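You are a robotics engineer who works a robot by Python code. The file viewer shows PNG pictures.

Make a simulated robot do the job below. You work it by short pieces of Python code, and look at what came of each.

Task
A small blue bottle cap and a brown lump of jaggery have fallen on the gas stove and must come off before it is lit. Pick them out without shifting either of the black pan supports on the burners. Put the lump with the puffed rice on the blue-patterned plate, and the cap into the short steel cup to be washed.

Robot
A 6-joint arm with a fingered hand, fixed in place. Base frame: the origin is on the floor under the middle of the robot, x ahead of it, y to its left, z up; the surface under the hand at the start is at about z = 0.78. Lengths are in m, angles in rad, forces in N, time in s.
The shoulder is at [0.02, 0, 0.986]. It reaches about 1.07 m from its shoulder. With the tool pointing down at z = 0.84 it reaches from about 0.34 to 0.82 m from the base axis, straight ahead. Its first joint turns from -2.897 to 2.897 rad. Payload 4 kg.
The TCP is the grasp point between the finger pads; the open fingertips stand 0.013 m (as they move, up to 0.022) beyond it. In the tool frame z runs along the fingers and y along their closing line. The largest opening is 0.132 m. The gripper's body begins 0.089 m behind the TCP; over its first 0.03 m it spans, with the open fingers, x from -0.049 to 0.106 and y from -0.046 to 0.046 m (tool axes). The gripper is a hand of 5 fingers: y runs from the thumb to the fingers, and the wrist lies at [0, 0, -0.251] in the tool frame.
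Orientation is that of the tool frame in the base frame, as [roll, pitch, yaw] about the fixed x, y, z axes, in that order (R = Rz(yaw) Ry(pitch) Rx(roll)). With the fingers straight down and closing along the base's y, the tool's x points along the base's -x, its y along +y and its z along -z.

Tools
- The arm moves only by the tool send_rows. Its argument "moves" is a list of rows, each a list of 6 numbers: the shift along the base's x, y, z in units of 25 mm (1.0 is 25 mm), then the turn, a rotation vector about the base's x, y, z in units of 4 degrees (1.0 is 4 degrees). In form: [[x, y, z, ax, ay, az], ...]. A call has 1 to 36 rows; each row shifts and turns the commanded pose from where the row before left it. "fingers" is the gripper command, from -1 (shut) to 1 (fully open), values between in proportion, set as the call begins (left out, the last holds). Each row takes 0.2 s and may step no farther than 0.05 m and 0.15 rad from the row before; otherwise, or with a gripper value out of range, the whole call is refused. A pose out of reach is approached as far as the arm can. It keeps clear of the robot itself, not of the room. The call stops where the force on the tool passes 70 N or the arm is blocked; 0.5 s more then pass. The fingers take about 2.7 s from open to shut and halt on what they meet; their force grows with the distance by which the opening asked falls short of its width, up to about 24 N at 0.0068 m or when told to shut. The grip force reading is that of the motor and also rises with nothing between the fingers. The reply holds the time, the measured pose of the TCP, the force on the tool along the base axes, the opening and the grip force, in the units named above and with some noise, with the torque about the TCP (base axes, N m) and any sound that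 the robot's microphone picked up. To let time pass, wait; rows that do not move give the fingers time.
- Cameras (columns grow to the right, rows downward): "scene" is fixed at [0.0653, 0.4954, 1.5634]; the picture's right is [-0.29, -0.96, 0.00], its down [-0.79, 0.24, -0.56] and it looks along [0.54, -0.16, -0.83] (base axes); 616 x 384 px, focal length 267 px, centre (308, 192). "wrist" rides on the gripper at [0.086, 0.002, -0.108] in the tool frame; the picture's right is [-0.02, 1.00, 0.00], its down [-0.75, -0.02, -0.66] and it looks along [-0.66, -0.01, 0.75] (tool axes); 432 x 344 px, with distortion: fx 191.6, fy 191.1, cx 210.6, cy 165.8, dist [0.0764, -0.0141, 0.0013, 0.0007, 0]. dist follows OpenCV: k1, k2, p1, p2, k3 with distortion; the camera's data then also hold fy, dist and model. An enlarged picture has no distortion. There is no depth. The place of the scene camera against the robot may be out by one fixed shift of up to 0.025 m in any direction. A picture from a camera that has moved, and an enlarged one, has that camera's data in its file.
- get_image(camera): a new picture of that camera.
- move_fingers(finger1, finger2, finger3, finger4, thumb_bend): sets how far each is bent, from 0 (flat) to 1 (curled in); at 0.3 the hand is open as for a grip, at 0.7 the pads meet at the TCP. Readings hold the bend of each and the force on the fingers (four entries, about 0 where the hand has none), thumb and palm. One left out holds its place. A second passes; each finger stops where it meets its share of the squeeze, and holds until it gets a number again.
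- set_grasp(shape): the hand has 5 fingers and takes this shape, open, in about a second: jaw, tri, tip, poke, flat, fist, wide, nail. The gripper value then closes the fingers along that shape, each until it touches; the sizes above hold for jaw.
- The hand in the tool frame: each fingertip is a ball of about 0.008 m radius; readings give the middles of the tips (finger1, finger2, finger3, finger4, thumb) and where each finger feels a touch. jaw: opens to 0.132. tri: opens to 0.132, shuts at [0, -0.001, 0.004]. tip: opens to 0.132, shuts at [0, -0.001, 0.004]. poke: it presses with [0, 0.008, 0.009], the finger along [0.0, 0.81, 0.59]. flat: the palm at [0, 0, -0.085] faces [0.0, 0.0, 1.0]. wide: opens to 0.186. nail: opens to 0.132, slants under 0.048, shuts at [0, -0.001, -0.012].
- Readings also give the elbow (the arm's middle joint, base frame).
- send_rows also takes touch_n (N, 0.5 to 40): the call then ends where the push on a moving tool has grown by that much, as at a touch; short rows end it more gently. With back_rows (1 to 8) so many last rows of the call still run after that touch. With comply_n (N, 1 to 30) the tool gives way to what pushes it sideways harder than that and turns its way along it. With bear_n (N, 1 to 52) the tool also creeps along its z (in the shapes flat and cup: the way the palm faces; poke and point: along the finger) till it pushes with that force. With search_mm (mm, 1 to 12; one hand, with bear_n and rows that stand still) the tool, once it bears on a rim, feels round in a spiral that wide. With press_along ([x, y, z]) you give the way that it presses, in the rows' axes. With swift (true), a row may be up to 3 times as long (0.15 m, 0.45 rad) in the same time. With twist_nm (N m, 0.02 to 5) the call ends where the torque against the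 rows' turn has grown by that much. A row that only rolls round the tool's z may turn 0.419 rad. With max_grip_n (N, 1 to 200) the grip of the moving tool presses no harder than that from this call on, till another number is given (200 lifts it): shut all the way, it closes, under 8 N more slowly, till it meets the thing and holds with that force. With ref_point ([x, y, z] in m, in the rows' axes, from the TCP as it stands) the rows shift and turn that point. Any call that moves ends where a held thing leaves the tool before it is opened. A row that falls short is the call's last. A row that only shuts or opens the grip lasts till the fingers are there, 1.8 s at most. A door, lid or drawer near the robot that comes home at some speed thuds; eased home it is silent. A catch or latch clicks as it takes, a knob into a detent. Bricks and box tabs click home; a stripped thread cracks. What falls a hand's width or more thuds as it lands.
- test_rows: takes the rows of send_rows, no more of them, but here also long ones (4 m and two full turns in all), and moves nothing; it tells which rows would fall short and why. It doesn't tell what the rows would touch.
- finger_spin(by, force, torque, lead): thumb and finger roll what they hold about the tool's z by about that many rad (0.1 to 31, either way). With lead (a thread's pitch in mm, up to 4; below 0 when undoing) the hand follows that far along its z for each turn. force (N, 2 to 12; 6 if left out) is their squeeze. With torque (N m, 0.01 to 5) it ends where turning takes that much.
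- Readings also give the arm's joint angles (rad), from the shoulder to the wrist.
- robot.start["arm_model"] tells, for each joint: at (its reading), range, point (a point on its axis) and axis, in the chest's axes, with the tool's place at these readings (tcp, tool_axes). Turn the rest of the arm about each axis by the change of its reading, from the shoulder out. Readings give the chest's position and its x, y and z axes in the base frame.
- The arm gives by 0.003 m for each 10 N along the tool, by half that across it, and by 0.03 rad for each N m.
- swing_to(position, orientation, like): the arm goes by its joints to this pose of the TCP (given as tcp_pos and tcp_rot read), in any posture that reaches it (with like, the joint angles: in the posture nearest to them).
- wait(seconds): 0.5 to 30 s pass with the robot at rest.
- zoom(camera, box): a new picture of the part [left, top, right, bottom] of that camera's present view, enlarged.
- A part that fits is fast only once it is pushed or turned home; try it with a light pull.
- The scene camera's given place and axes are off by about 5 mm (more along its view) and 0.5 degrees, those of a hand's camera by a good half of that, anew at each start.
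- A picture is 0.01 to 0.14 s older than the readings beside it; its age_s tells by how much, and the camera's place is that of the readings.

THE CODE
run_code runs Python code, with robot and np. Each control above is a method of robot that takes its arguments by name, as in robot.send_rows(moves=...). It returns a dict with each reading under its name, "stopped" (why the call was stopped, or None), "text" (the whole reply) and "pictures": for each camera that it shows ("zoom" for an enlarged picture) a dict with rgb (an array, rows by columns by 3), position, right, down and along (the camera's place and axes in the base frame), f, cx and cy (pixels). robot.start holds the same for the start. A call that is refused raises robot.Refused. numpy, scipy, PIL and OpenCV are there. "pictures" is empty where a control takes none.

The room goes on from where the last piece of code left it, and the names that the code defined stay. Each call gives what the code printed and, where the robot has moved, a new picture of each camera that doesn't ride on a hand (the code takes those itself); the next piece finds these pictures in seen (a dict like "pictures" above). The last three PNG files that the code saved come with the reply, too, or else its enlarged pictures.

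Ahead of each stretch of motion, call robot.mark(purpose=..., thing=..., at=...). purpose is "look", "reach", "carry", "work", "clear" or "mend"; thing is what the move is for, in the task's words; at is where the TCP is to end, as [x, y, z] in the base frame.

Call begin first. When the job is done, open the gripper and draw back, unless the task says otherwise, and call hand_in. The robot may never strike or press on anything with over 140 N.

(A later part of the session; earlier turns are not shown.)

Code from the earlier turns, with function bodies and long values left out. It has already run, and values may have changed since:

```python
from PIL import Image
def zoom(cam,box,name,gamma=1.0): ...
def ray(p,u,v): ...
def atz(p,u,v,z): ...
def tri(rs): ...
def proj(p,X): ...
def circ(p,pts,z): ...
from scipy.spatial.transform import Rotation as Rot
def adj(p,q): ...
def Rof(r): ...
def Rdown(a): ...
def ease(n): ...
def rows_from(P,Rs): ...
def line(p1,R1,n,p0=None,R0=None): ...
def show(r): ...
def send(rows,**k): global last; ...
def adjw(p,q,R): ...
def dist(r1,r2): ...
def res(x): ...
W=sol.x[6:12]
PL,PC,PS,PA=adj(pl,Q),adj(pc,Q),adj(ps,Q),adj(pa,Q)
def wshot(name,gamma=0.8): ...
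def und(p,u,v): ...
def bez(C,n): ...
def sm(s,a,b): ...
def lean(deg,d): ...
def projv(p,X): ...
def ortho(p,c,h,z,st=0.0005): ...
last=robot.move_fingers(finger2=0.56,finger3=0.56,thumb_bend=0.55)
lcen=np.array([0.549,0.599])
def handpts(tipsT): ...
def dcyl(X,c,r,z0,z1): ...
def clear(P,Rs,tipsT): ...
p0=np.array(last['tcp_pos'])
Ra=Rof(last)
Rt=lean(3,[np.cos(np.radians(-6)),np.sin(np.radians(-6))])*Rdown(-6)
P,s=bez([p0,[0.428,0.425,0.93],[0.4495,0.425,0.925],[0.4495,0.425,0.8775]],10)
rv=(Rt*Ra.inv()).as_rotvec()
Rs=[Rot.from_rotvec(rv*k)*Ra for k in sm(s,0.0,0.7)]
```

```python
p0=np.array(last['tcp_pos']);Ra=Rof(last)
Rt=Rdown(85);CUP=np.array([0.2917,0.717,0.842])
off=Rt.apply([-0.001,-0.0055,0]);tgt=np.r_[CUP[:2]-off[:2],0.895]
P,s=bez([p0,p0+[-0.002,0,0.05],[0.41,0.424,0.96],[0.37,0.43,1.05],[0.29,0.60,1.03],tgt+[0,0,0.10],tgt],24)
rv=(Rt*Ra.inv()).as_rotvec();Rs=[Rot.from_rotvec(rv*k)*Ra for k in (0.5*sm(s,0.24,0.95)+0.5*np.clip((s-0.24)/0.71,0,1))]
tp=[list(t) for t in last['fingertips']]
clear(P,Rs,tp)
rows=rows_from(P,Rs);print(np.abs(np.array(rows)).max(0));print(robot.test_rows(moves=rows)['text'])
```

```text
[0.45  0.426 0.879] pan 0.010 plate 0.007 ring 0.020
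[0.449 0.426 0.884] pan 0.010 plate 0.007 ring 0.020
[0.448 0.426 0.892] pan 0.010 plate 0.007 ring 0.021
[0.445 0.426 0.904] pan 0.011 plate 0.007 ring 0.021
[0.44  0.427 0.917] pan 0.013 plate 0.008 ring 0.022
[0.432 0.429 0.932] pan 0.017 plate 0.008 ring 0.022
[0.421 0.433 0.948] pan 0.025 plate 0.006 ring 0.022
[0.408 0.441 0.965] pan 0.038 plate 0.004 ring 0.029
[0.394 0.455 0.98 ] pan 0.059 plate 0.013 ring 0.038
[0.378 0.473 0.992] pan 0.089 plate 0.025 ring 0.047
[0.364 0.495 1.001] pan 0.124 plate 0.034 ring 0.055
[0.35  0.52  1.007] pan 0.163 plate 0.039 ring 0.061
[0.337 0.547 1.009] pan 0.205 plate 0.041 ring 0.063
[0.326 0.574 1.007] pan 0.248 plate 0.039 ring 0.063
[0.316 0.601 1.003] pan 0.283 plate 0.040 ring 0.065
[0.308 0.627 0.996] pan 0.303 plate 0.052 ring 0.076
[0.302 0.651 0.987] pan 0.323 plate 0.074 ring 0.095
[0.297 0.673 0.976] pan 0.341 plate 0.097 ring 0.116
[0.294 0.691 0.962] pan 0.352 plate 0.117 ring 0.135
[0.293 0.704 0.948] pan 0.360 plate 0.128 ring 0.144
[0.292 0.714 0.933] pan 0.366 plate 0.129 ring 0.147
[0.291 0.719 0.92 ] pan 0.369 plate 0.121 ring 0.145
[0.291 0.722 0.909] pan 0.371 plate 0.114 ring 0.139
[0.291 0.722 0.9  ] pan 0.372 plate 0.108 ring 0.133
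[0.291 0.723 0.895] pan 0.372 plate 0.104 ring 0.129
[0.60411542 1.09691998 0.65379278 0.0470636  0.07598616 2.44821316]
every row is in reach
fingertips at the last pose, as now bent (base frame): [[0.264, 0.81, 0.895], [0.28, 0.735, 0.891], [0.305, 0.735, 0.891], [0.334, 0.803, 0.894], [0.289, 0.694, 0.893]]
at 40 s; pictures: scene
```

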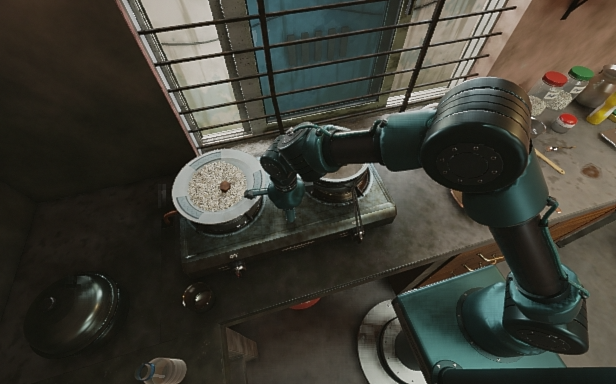

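```python
N=26
P,s=bez([p0,p0+[-0.003,-0.001,0.04],[0.42,0.42,0.94],[0.39,0.41,1.0],[0.35,0.41,1.05],[0.29,0.60,1.04],tgt+[0,0,0.10],tgt],N)
k=np.arange(N+1)/N;kk=0.5*sm(k,0.30,0.92)+0.5*np.clip((k-0.30)/0.62,0,1)
Rs=[Rot.from_rotvec(rv*a)*Ra for a in kk]
clear(P[:15],Rs[:15],tp)
rows=rows_from(P,Rs);mx=np.abs(np.array(rows)).max(0);print(mx);tr=robot.test_rows(moves=rows)['text'];print(tr)
H=handpts(tp);cl=min((dcyl(p+R.apply(H[:,:3]),lcen,0.13,0.94,0.961)-H[:,3]).min() for p,R in zip(P,Rs));print(cl)
if tr.startswith('every') and cl>0.0065 and mx[5]<2.14:
    robot.mark(purpose='carry',thing='blue bottle cap',at=[float(tgt[0]),float(tgt[1]),0.845])
    send(rows)
    rJ=dict(last);wJ=wshot('wJ.png',0.6)
    sJ=zoom('scene',[130,240,270,330],'sJ.png',0.55)
```

```text
[0.45  0.426 0.879] pan 0.010 plate 0.007 ring 0.020
[0.449 0.426 0.884] pan 0.010 plate 0.007 ring 0.021
[0.448 0.426 0.891] pan 0.010 plate 0.008 ring 0.021
[0.445 0.425 0.901] pan 0.010 plate 0.009 ring 0.023
[0.439 0.424 0.913] pan 0.010 plate 0.011 ring 0.025
[0.432 0.423 0.927] pan 0.012 plate 0.013 ring 0.028
[0.422 0.423 0.943] pan 0.015 plate 0.016 ring 0.030
[0.41  0.425 0.959] pan 0.022 plate 0.017 ring 0.037
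[0.396 0.431 0.976] pan 0.036 plate 0.022 ring 0.046
[0.381 0.443 0.991] pan 0.060 plate 0.029 ring 0.054
[0.366 0.461 1.003] pan 0.090 plate 0.037 ring 0.061
[0.353 0.484 1.011] pan 0.122 plate 0.044 ring 0.067
[0.341 0.509 1.015] pan 0.157 plate 0.048 ring 0.072
[0.33  0.535 1.016] pan 0.193 plate 0.050 ring 0.075
[0.321 0.562 1.014] pan 0.229 plate 0.047 ring 0.071
[0.59666302 1.08312332 0.67097933 0.03383543 0.05462872 1.76009376]
every row is in reach
fingertips at the last pose, as now bent (base frame): [[0.264, 0.81, 0.895], [0.28, 0.735, 0.891], [0.305, 0.735, 0.891], [0.333, 0.803, 0.895], [0.289, 0.694, 0.893]]
0.00701446769607892
t: 45.4
tcp_pos: [0.2921, 0.7219, 0.8982]
tcp_rot: [-3.138, 0.0, 3.051]
contact_force: [-0.5, 0.5, -0.3]
moment: [-0.01, -0.02, -0.02]
finger_gap: 0.0223
gripper_force: 6.6
shape: tri
bend: [0.18, 0.68, 0.67, 0.18, 0.59]
finger forces: [0.1, 3.4, 3.8, 0.0, 6.6, 0.1]
fingertips: [[0.0345, 0.0843, 0.0018], [0.0124, 0.0114, 0.0047], [-0.0119, 0.0148, 0.0049], [-0.0345, 0.0842, 0.001], [0.0001, -0.0282, 0.0027]]
touch: [-, [0.0084, 0.0064, 0.0055], [-0.0095, 0.0077, 0.0044], -, [0.0001, -0.0203, 0.0032]]
joint angles: [-1.213, 1.049, 0.0, 0.717, 0.01, 1.379, -0.278]
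elbow: [0.1635, 0.3879, 1.1762]
joints allow a turn about the tool's z of: [3.316, -2.793]
chest position: [0.0002, 0.0013, 0.9854]
chest axes: [[1.0, 0.0, 0.0], [0.0, 1.0, 0.0], [0.0, 0.0, 1.0]]
at 45 s; pictures: scene, wJ.png, sJ.png
```

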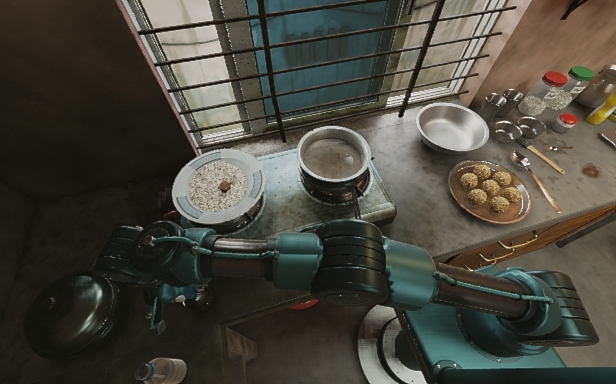

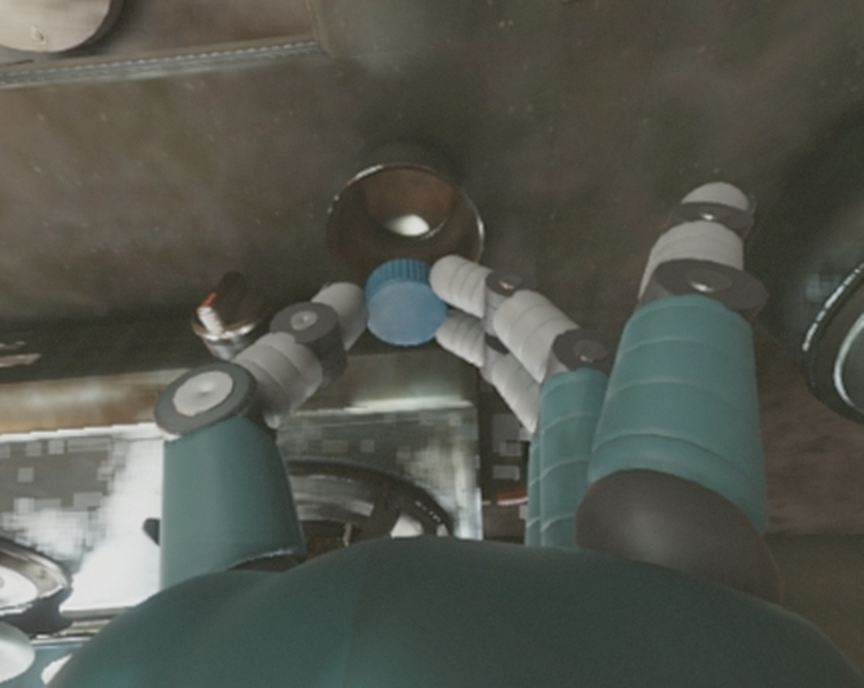

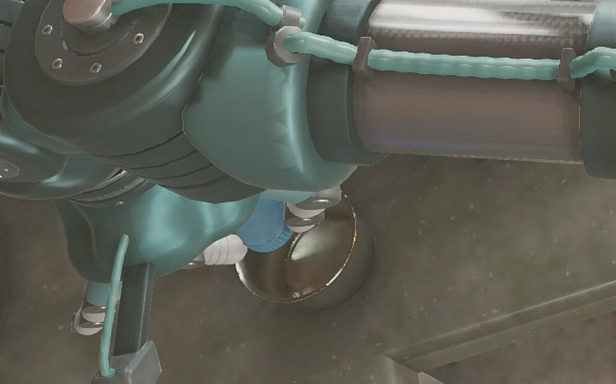

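```python
WJ=adjw(wJ,W,Rof(rJ))
pts=[und(wJ,u/2,v/2) for u,v in [(327,235),(335,200),(362,172),(400,162),(440,172),(472,200),(484,235),(480,258)]]
for z in [0.835,0.842,0.85]:print(z,circ(WJ,pts,z),circ(PA,[(215,222),(240,155),(305,121),(355,142),(370,180),(350,238),(280,279),(232,263)],z))
def toolpt(u,v,x):
    o,d=ray(WJ,*und(wJ,u/2,v/2));R=Rof(rJ).inv();o=R.apply(o-rJ['tcp_pos']);d=R.apply(d)
    return (o+d*(x-o[0])/d[0]).round(4)
print('thumb DIP',toolpt(305,320,0.011),'edge',toolpt(271,322,0.011),'PIP',toolpt(203,395,0.013))
print('finger DIP',toolpt(507,284,0.021),'edge',toolpt(528,284,0.021),'PIP',toolpt(590,351,0.022))
print('cap',toolpt(407,312,-0.001))
```

```text
0.835 (array([0.2957, 0.7132, 0.0379]), np.float64(0.0003)) (array([0.294 , 0.7195, 0.0364]), np.float64(0.0004))
0.842 (array([0.2919, 0.7139, 0.0363]), np.float64(0.0003)) (array([0.2917, 0.7172, 0.036 ]), np.float64(0.0004))
0.85 (array([0.2877, 0.7148, 0.0345]), np.float64(0.0003)) (array([0.2891, 0.7147, 0.0356]), np.float64(0.0004))
thumb DIP [ 0.011  -0.0366 -0.0129] edge [ 0.011  -0.0469 -0.0136] PIP [ 0.013  -0.0538 -0.044 ]
finger DIP [ 0.021   0.0261 -0.0095] edge [ 0.021   0.0323 -0.0098] PIP [ 0.022   0.0404 -0.0399]
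cap [-0.001  -0.0056  0.0056]
at 45 s; pictures: none, as the robot has not moved
```

```python
robot.mark(purpose='carry',thing='blue bottle cap',at=[0.2924,0.7195,0.852])
send(line([0.2924,0.7195,0.852],Rof(last),7))
wK=wshot('wK.png',0.6)
ok=abs(last['contact_force'][2])<1.5 and abs(last['tcp_pos'][1]-0.7195)<0.003
if ok:
    robot.mark(purpose='clear',thing='blue bottle cap',at=[0.2924,0.7195,0.852])
    last=robot.move_fingers(finger2=0.635,finger3=0.635,thumb_bend=0.565);print(last['text'])
    wL=wshot('wL.png',0.6)
```

```text
t: 47.1
tcp_pos: [0.2919, 0.7199, 0.8501]
tcp_rot: [-3.138, 0.0, 3.051]
contact_force: [0.6, 0.3, 1.1]
moment: [-0.01, 0.02, 0.01]
finger_gap: 0.0223
gripper_force: 7.1
shape: tri
bend: [0.18, 0.68, 0.67, 0.18, 0.59]
finger forces: [0.0, 3.5, 4.6, 0.1, 8.0, 0.0]
fingertips: [[0.0345, 0.0843, 0.0018], [0.0124, 0.0114, 0.0047], [-0.0119, 0.0148, 0.0049], [-0.0345, 0.0842, 0.001], [0.0001, -0.0282, 0.0027]]
touch: [-, [0.0078, 0.0072, 0.0047], [-0.0101, 0.0103, 0.0044], -, [-0.0002, -0.0208, 0.0051]]
joint angles: [-1.211, 1.065, 0.0, 0.812, 0.007, 1.269, -0.276]
elbow: [0.1654, 0.3924, 1.1711]
joints allow a turn about the tool's z of: [3.142, -2.618]
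chest position: [0.0002, 0.0013, 0.9854]
chest axes: [[1.0, 0.0, 0.0], [0.0, 1.0, 0.0], [0.0, 0.0, 1.0]]
t: 48.0
tcp_pos: [0.291, 0.7215, 0.8504]
tcp_rot: [-3.14, 0.001, 3.051]
contact_force: [0.2, 1.4, 3.8]
mean force: [-0.05, 1.05, 2.22]
moment: [0.04, 0.01, -0.02]
finger_gap: 0.1055
gripper_force: 4.6
shape: fingers
bend: [0.19, 0.68, 0.68, 0.19, 0.57]
finger forces: [0.1, 1.7, 2.6, 0.0, 4.5, 0.0]
fingertips: [[0.0353, 0.0839, 0.0017], [0.0126, 0.012, 0.0027], [-0.0118, 0.014, 0.0021], [-0.0353, 0.0839, 0.0015], [-0.0005, -0.0319, 0.0028]]
touch: [-, [0.0125, 0.0186, 0.0064], [-0.0139, 0.02, 0.0066], -, [0.0018, -0.0402, 0.0061]]
joint angles: [-1.211, 1.065, 0.0, 0.812, 0.005, 1.267, -0.274]
elbow: [0.1671, 0.3899, 1.1708]
chest position: [0.0002, 0.0013, 0.9854]
chest axes: [[1.0, 0.0, 0.0], [0.0, 1.0, 0.0], [0.0, 0.0, 1.0]]
at 48 s; pictures: scene, wK.png, wL.png
```

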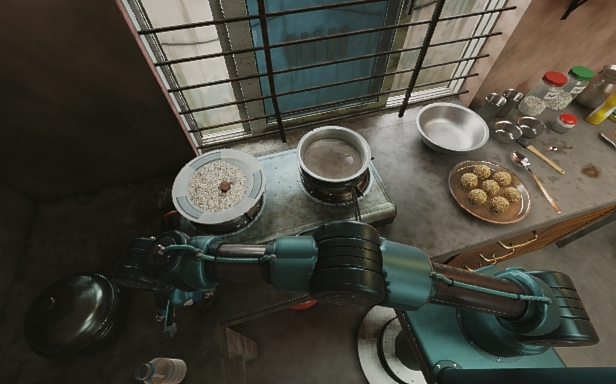

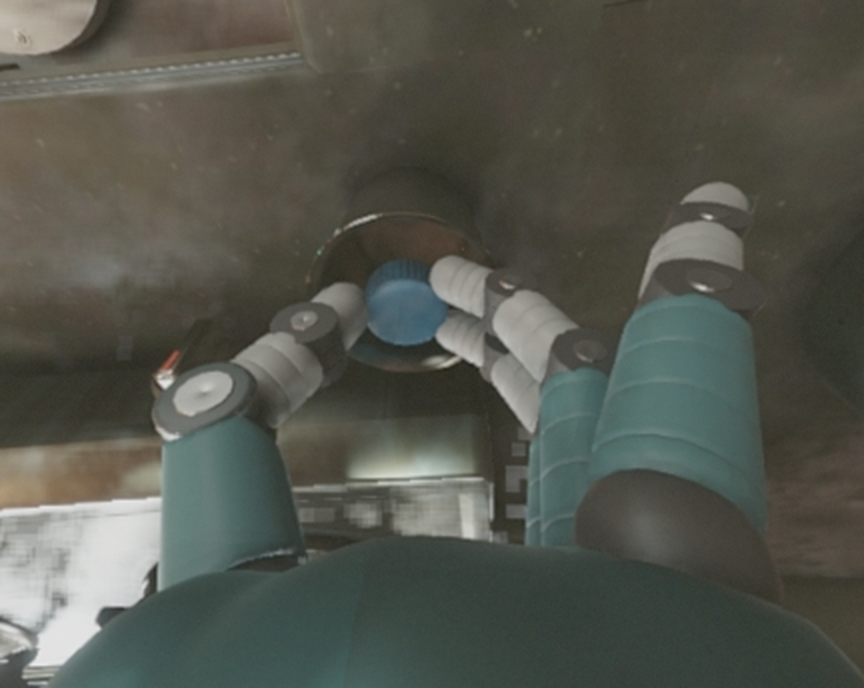

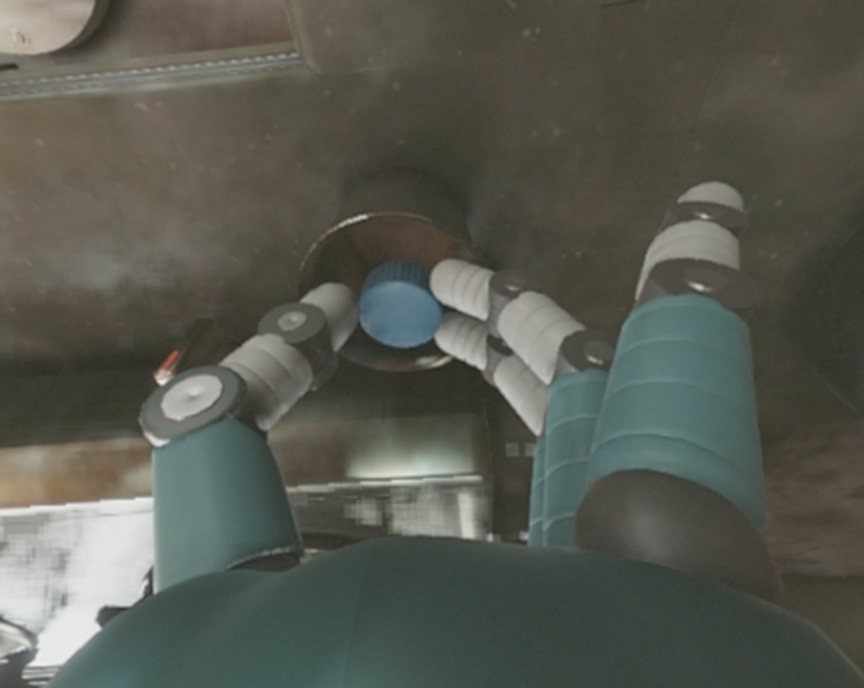

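```python
r=robot.get_image(camera='wrist');print(r['text'])
wM=zoom('wrist',[135,75,270,195],'wM.png',0.6)
Image.open('wM.png').resize((864,686),Image.LANCZOS).save('wM.png')
```

```text
taken
at 48 s; pictures: wM.png
```

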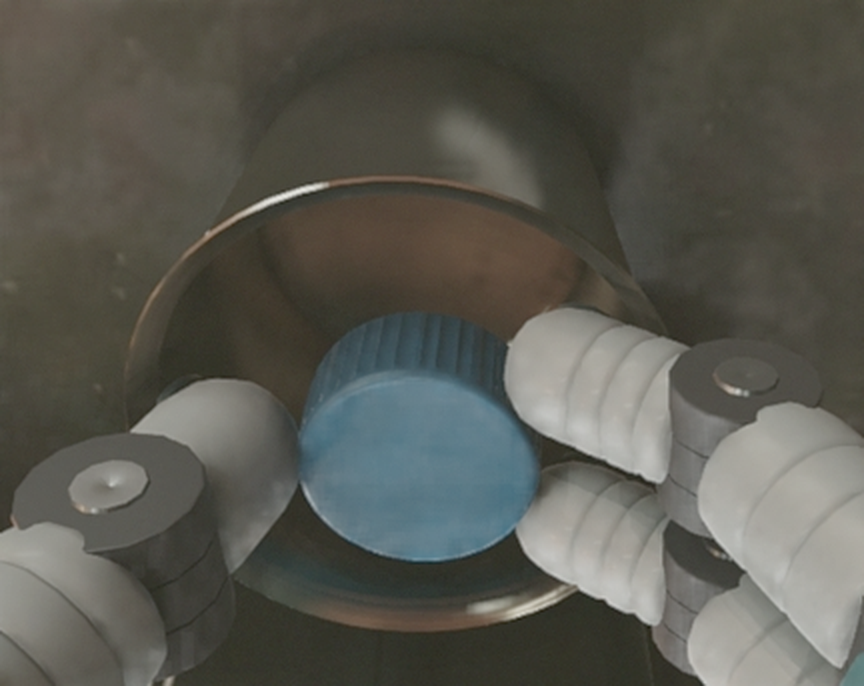

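```python
robot.mark(purpose='clear',thing='blue bottle cap',at=[0.291,0.7205,0.857])
send([[0,0,0.07,0,0,0]]*4+[[0]*6]*2)
wM=zoom('wrist',[135,75,270,195],'wM.png',0.6)
Image.open('wM.png').resize((864,686),Image.LANCZOS).save('wM.png')
```

```text
t: 49.6
tcp_pos: [0.2917, 0.7207, 0.8572]
tcp_rot: [-3.138, 0.0, 3.051]
contact_force: [-1.1, -0.9, 1.0]
mean force: [0.08, 0.28, -0.73]
moment: [-0.02, 0.01, 0.02]
finger_gap: 0.1062
gripper_force: 0.4
shape: fingers
bend: [0.19, 0.64, 0.63, 0.19, 0.57]
finger forces: [0.0, 0.3, 0.2, 0.0, 0.0, 0.1]
fingertips: [[0.0353, 0.0839, 0.0017], [0.0117, 0.0183, 0.0052], [-0.0118, 0.0192, 0.005], [-0.0353, 0.0839, 0.0015], [-0.0005, -0.0319, 0.0028]]
joint angles: [-1.211, 1.059, 0.0, 0.803, 0.005, 1.283, -0.274]
elbow: [0.1652, 0.3892, 1.1714]
joints allow a turn about the tool's z of: [3.316, -2.618]
chest position: [0.0002, 0.0013, 0.9854]
chest axes: [[1.0, 0.0, 0.0], [0.0, 1.0, 0.0], [0.0, 0.0, 1.0]]
stopped in row 6: the held thing left the tool; the commanded pose is now the measured one
at 50 s; pictures: scene, wM.png
```

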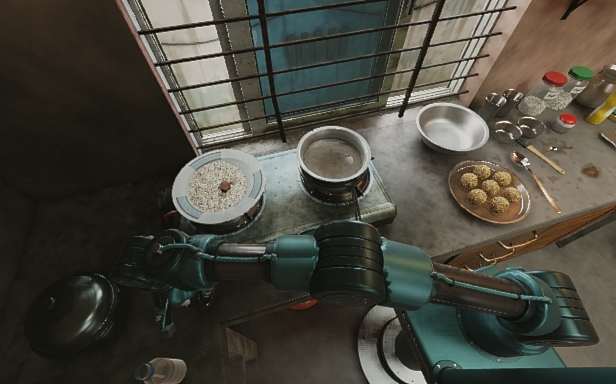

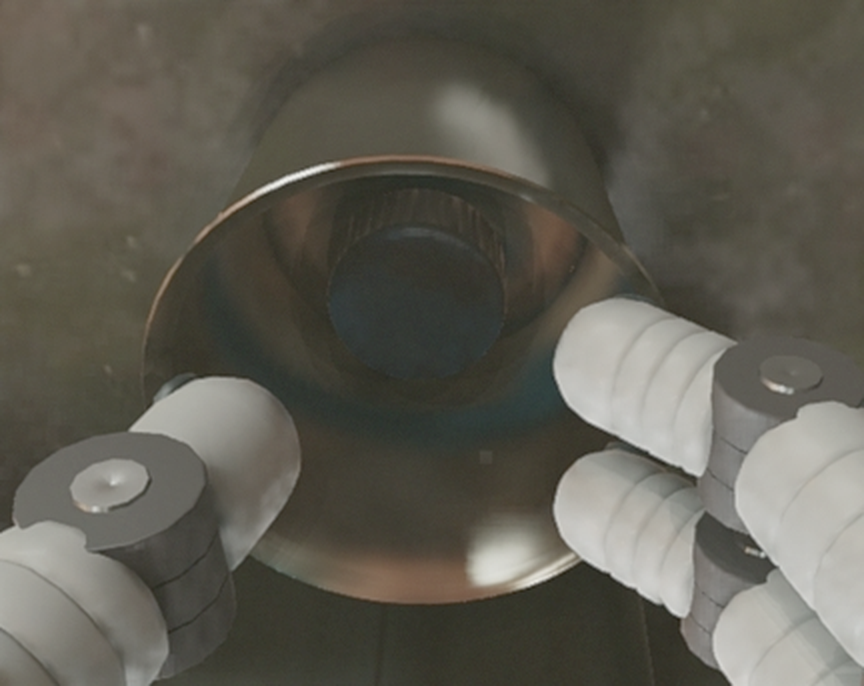

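```python
end=np.array([0.33,0.56,1.08])
robot.mark(purpose='clear',thing='blue bottle cap',at=list(map(float,end)))
send([[0,0,0.3,0,0,0],[0,0,0.5,0,0,0],[0,0,0.5,0,0,0]])
p0=np.array(last['tcp_pos']);Ra=Rof(last)
P,s=bez([p0,p0+[0,-0.01,0.10],[0.30,0.65,1.06],end],12)
send(rows_from(P,[Ra]*len(P)),fingers=1)
f1=zoom('scene',[150,260,250,330],'f1.png',0.55)
f2=zoom('scene',[160,110,410,290],'f2.png',0.7)
wN=wshot('wN.png',0.6)
```

```text
t: 50.6
tcp_pos: [0.2918, 0.7203, 0.89]
tcp_rot: [-3.138, 0.001, 3.051]
contact_force: [0.7, 0.1, -0.3]
moment: [0.02, 0.02, -0.01]
finger_gap: 0.1068
gripper_force: 0.0
shape: fingers
bend: [0.19, 0.63, 0.63, 0.19, 0.57]
finger forces: [0.1, 0.1, 0.0, 0.1, 0.0, 0.0]
fingertips: [[0.0353, 0.0839, 0.0017], [0.0119, 0.0187, 0.0044], [-0.0126, 0.0195, 0.0047], [-0.0353, 0.0839, 0.0015], [-0.0003, -0.0331, 0.003]]
joint angles: [-1.211, 1.04, 0.0, 0.754, 0.009, 1.351, -0.276]
elbow: [0.1658, 0.387, 1.183]
joints allow a turn about the tool's z of: [3.316, -2.618]
chest position: [0.0002, 0.0013, 0.9854]
chest axes: [[1.0, 0.0, 0.0], [0.0, 1.0, 0.0], [0.0, 0.0, 1.0]]
t: 53.4
tcp_pos: [0.3292, 0.5598, 1.0803]
tcp_rot: [-3.138, 0.0, 3.051]
contact_force: [0.1, 0.2, 1.0]
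moment: [0.0, 0.02, 0.01]
finger_gap: 0.1315
gripper_force: 0.0
shape: tri
bend: [0.01, 0.3, 0.3, 0.01, 0.3]
finger forces: [0.0, 0.0, 0.0, 0.1, 0.0, 0.1]
fingertips: [[0.0348, 0.1024, -0.0117], [0.0122, 0.0741, 0.0049], [-0.0121, 0.0736, 0.0045], [-0.0348, 0.1015, -0.0123], [0.0003, -0.0759, 0.0036]]
joint angles: [-1.066, 0.574, 0.0, 1.152, 0.01, 1.419, -0.424]
elbow: [0.1566, 0.2465, 1.3479]
joints allow a turn about the tool's z of: [3.491, -2.618]
chest position: [0.0002, 0.0013, 0.9854]
chest axes: [[1.0, 0.0, 0.0], [0.0, 1.0, 0.0], [0.0, 0.0, 1.0]]
at 53 s; pictures: scene, f1.png, f2.png, wN.png
```

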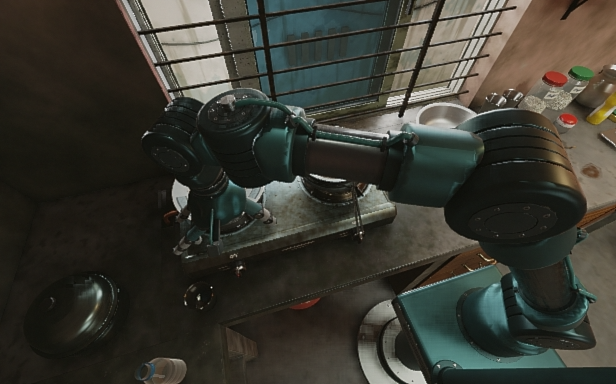

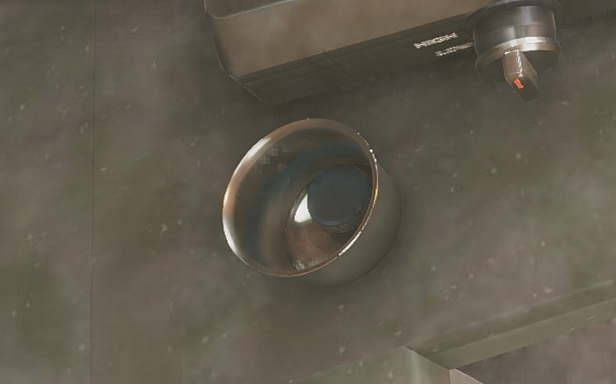

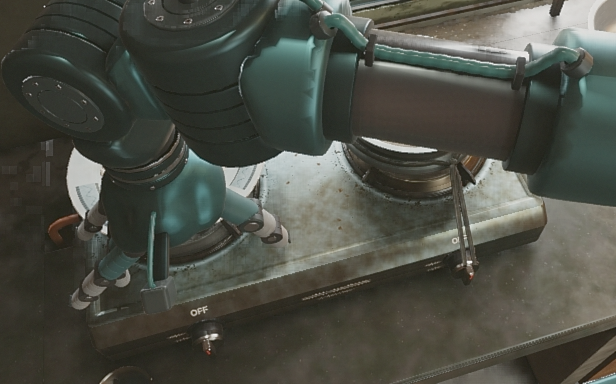

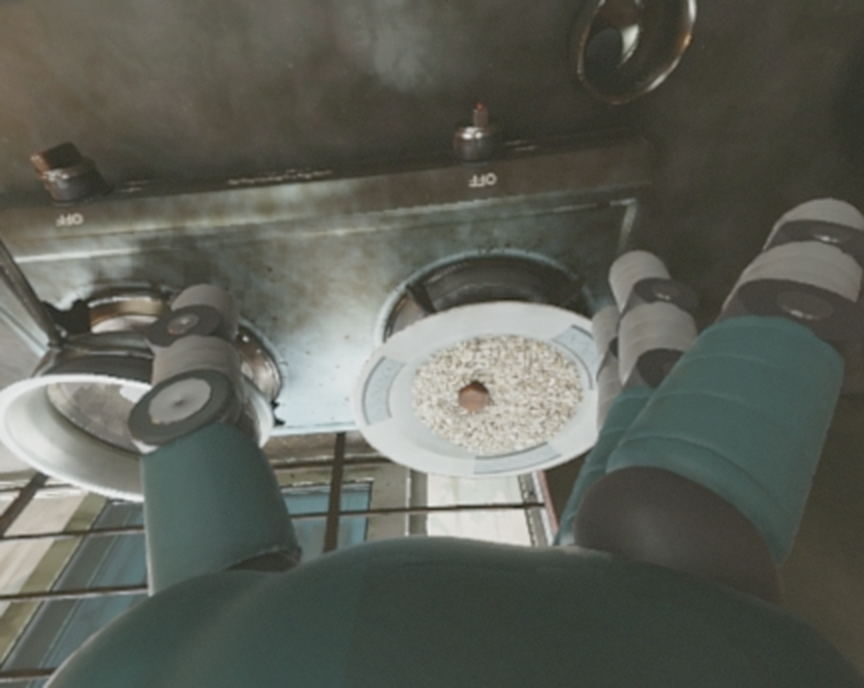

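Request:
hand_in()

```text
Handed in.
```

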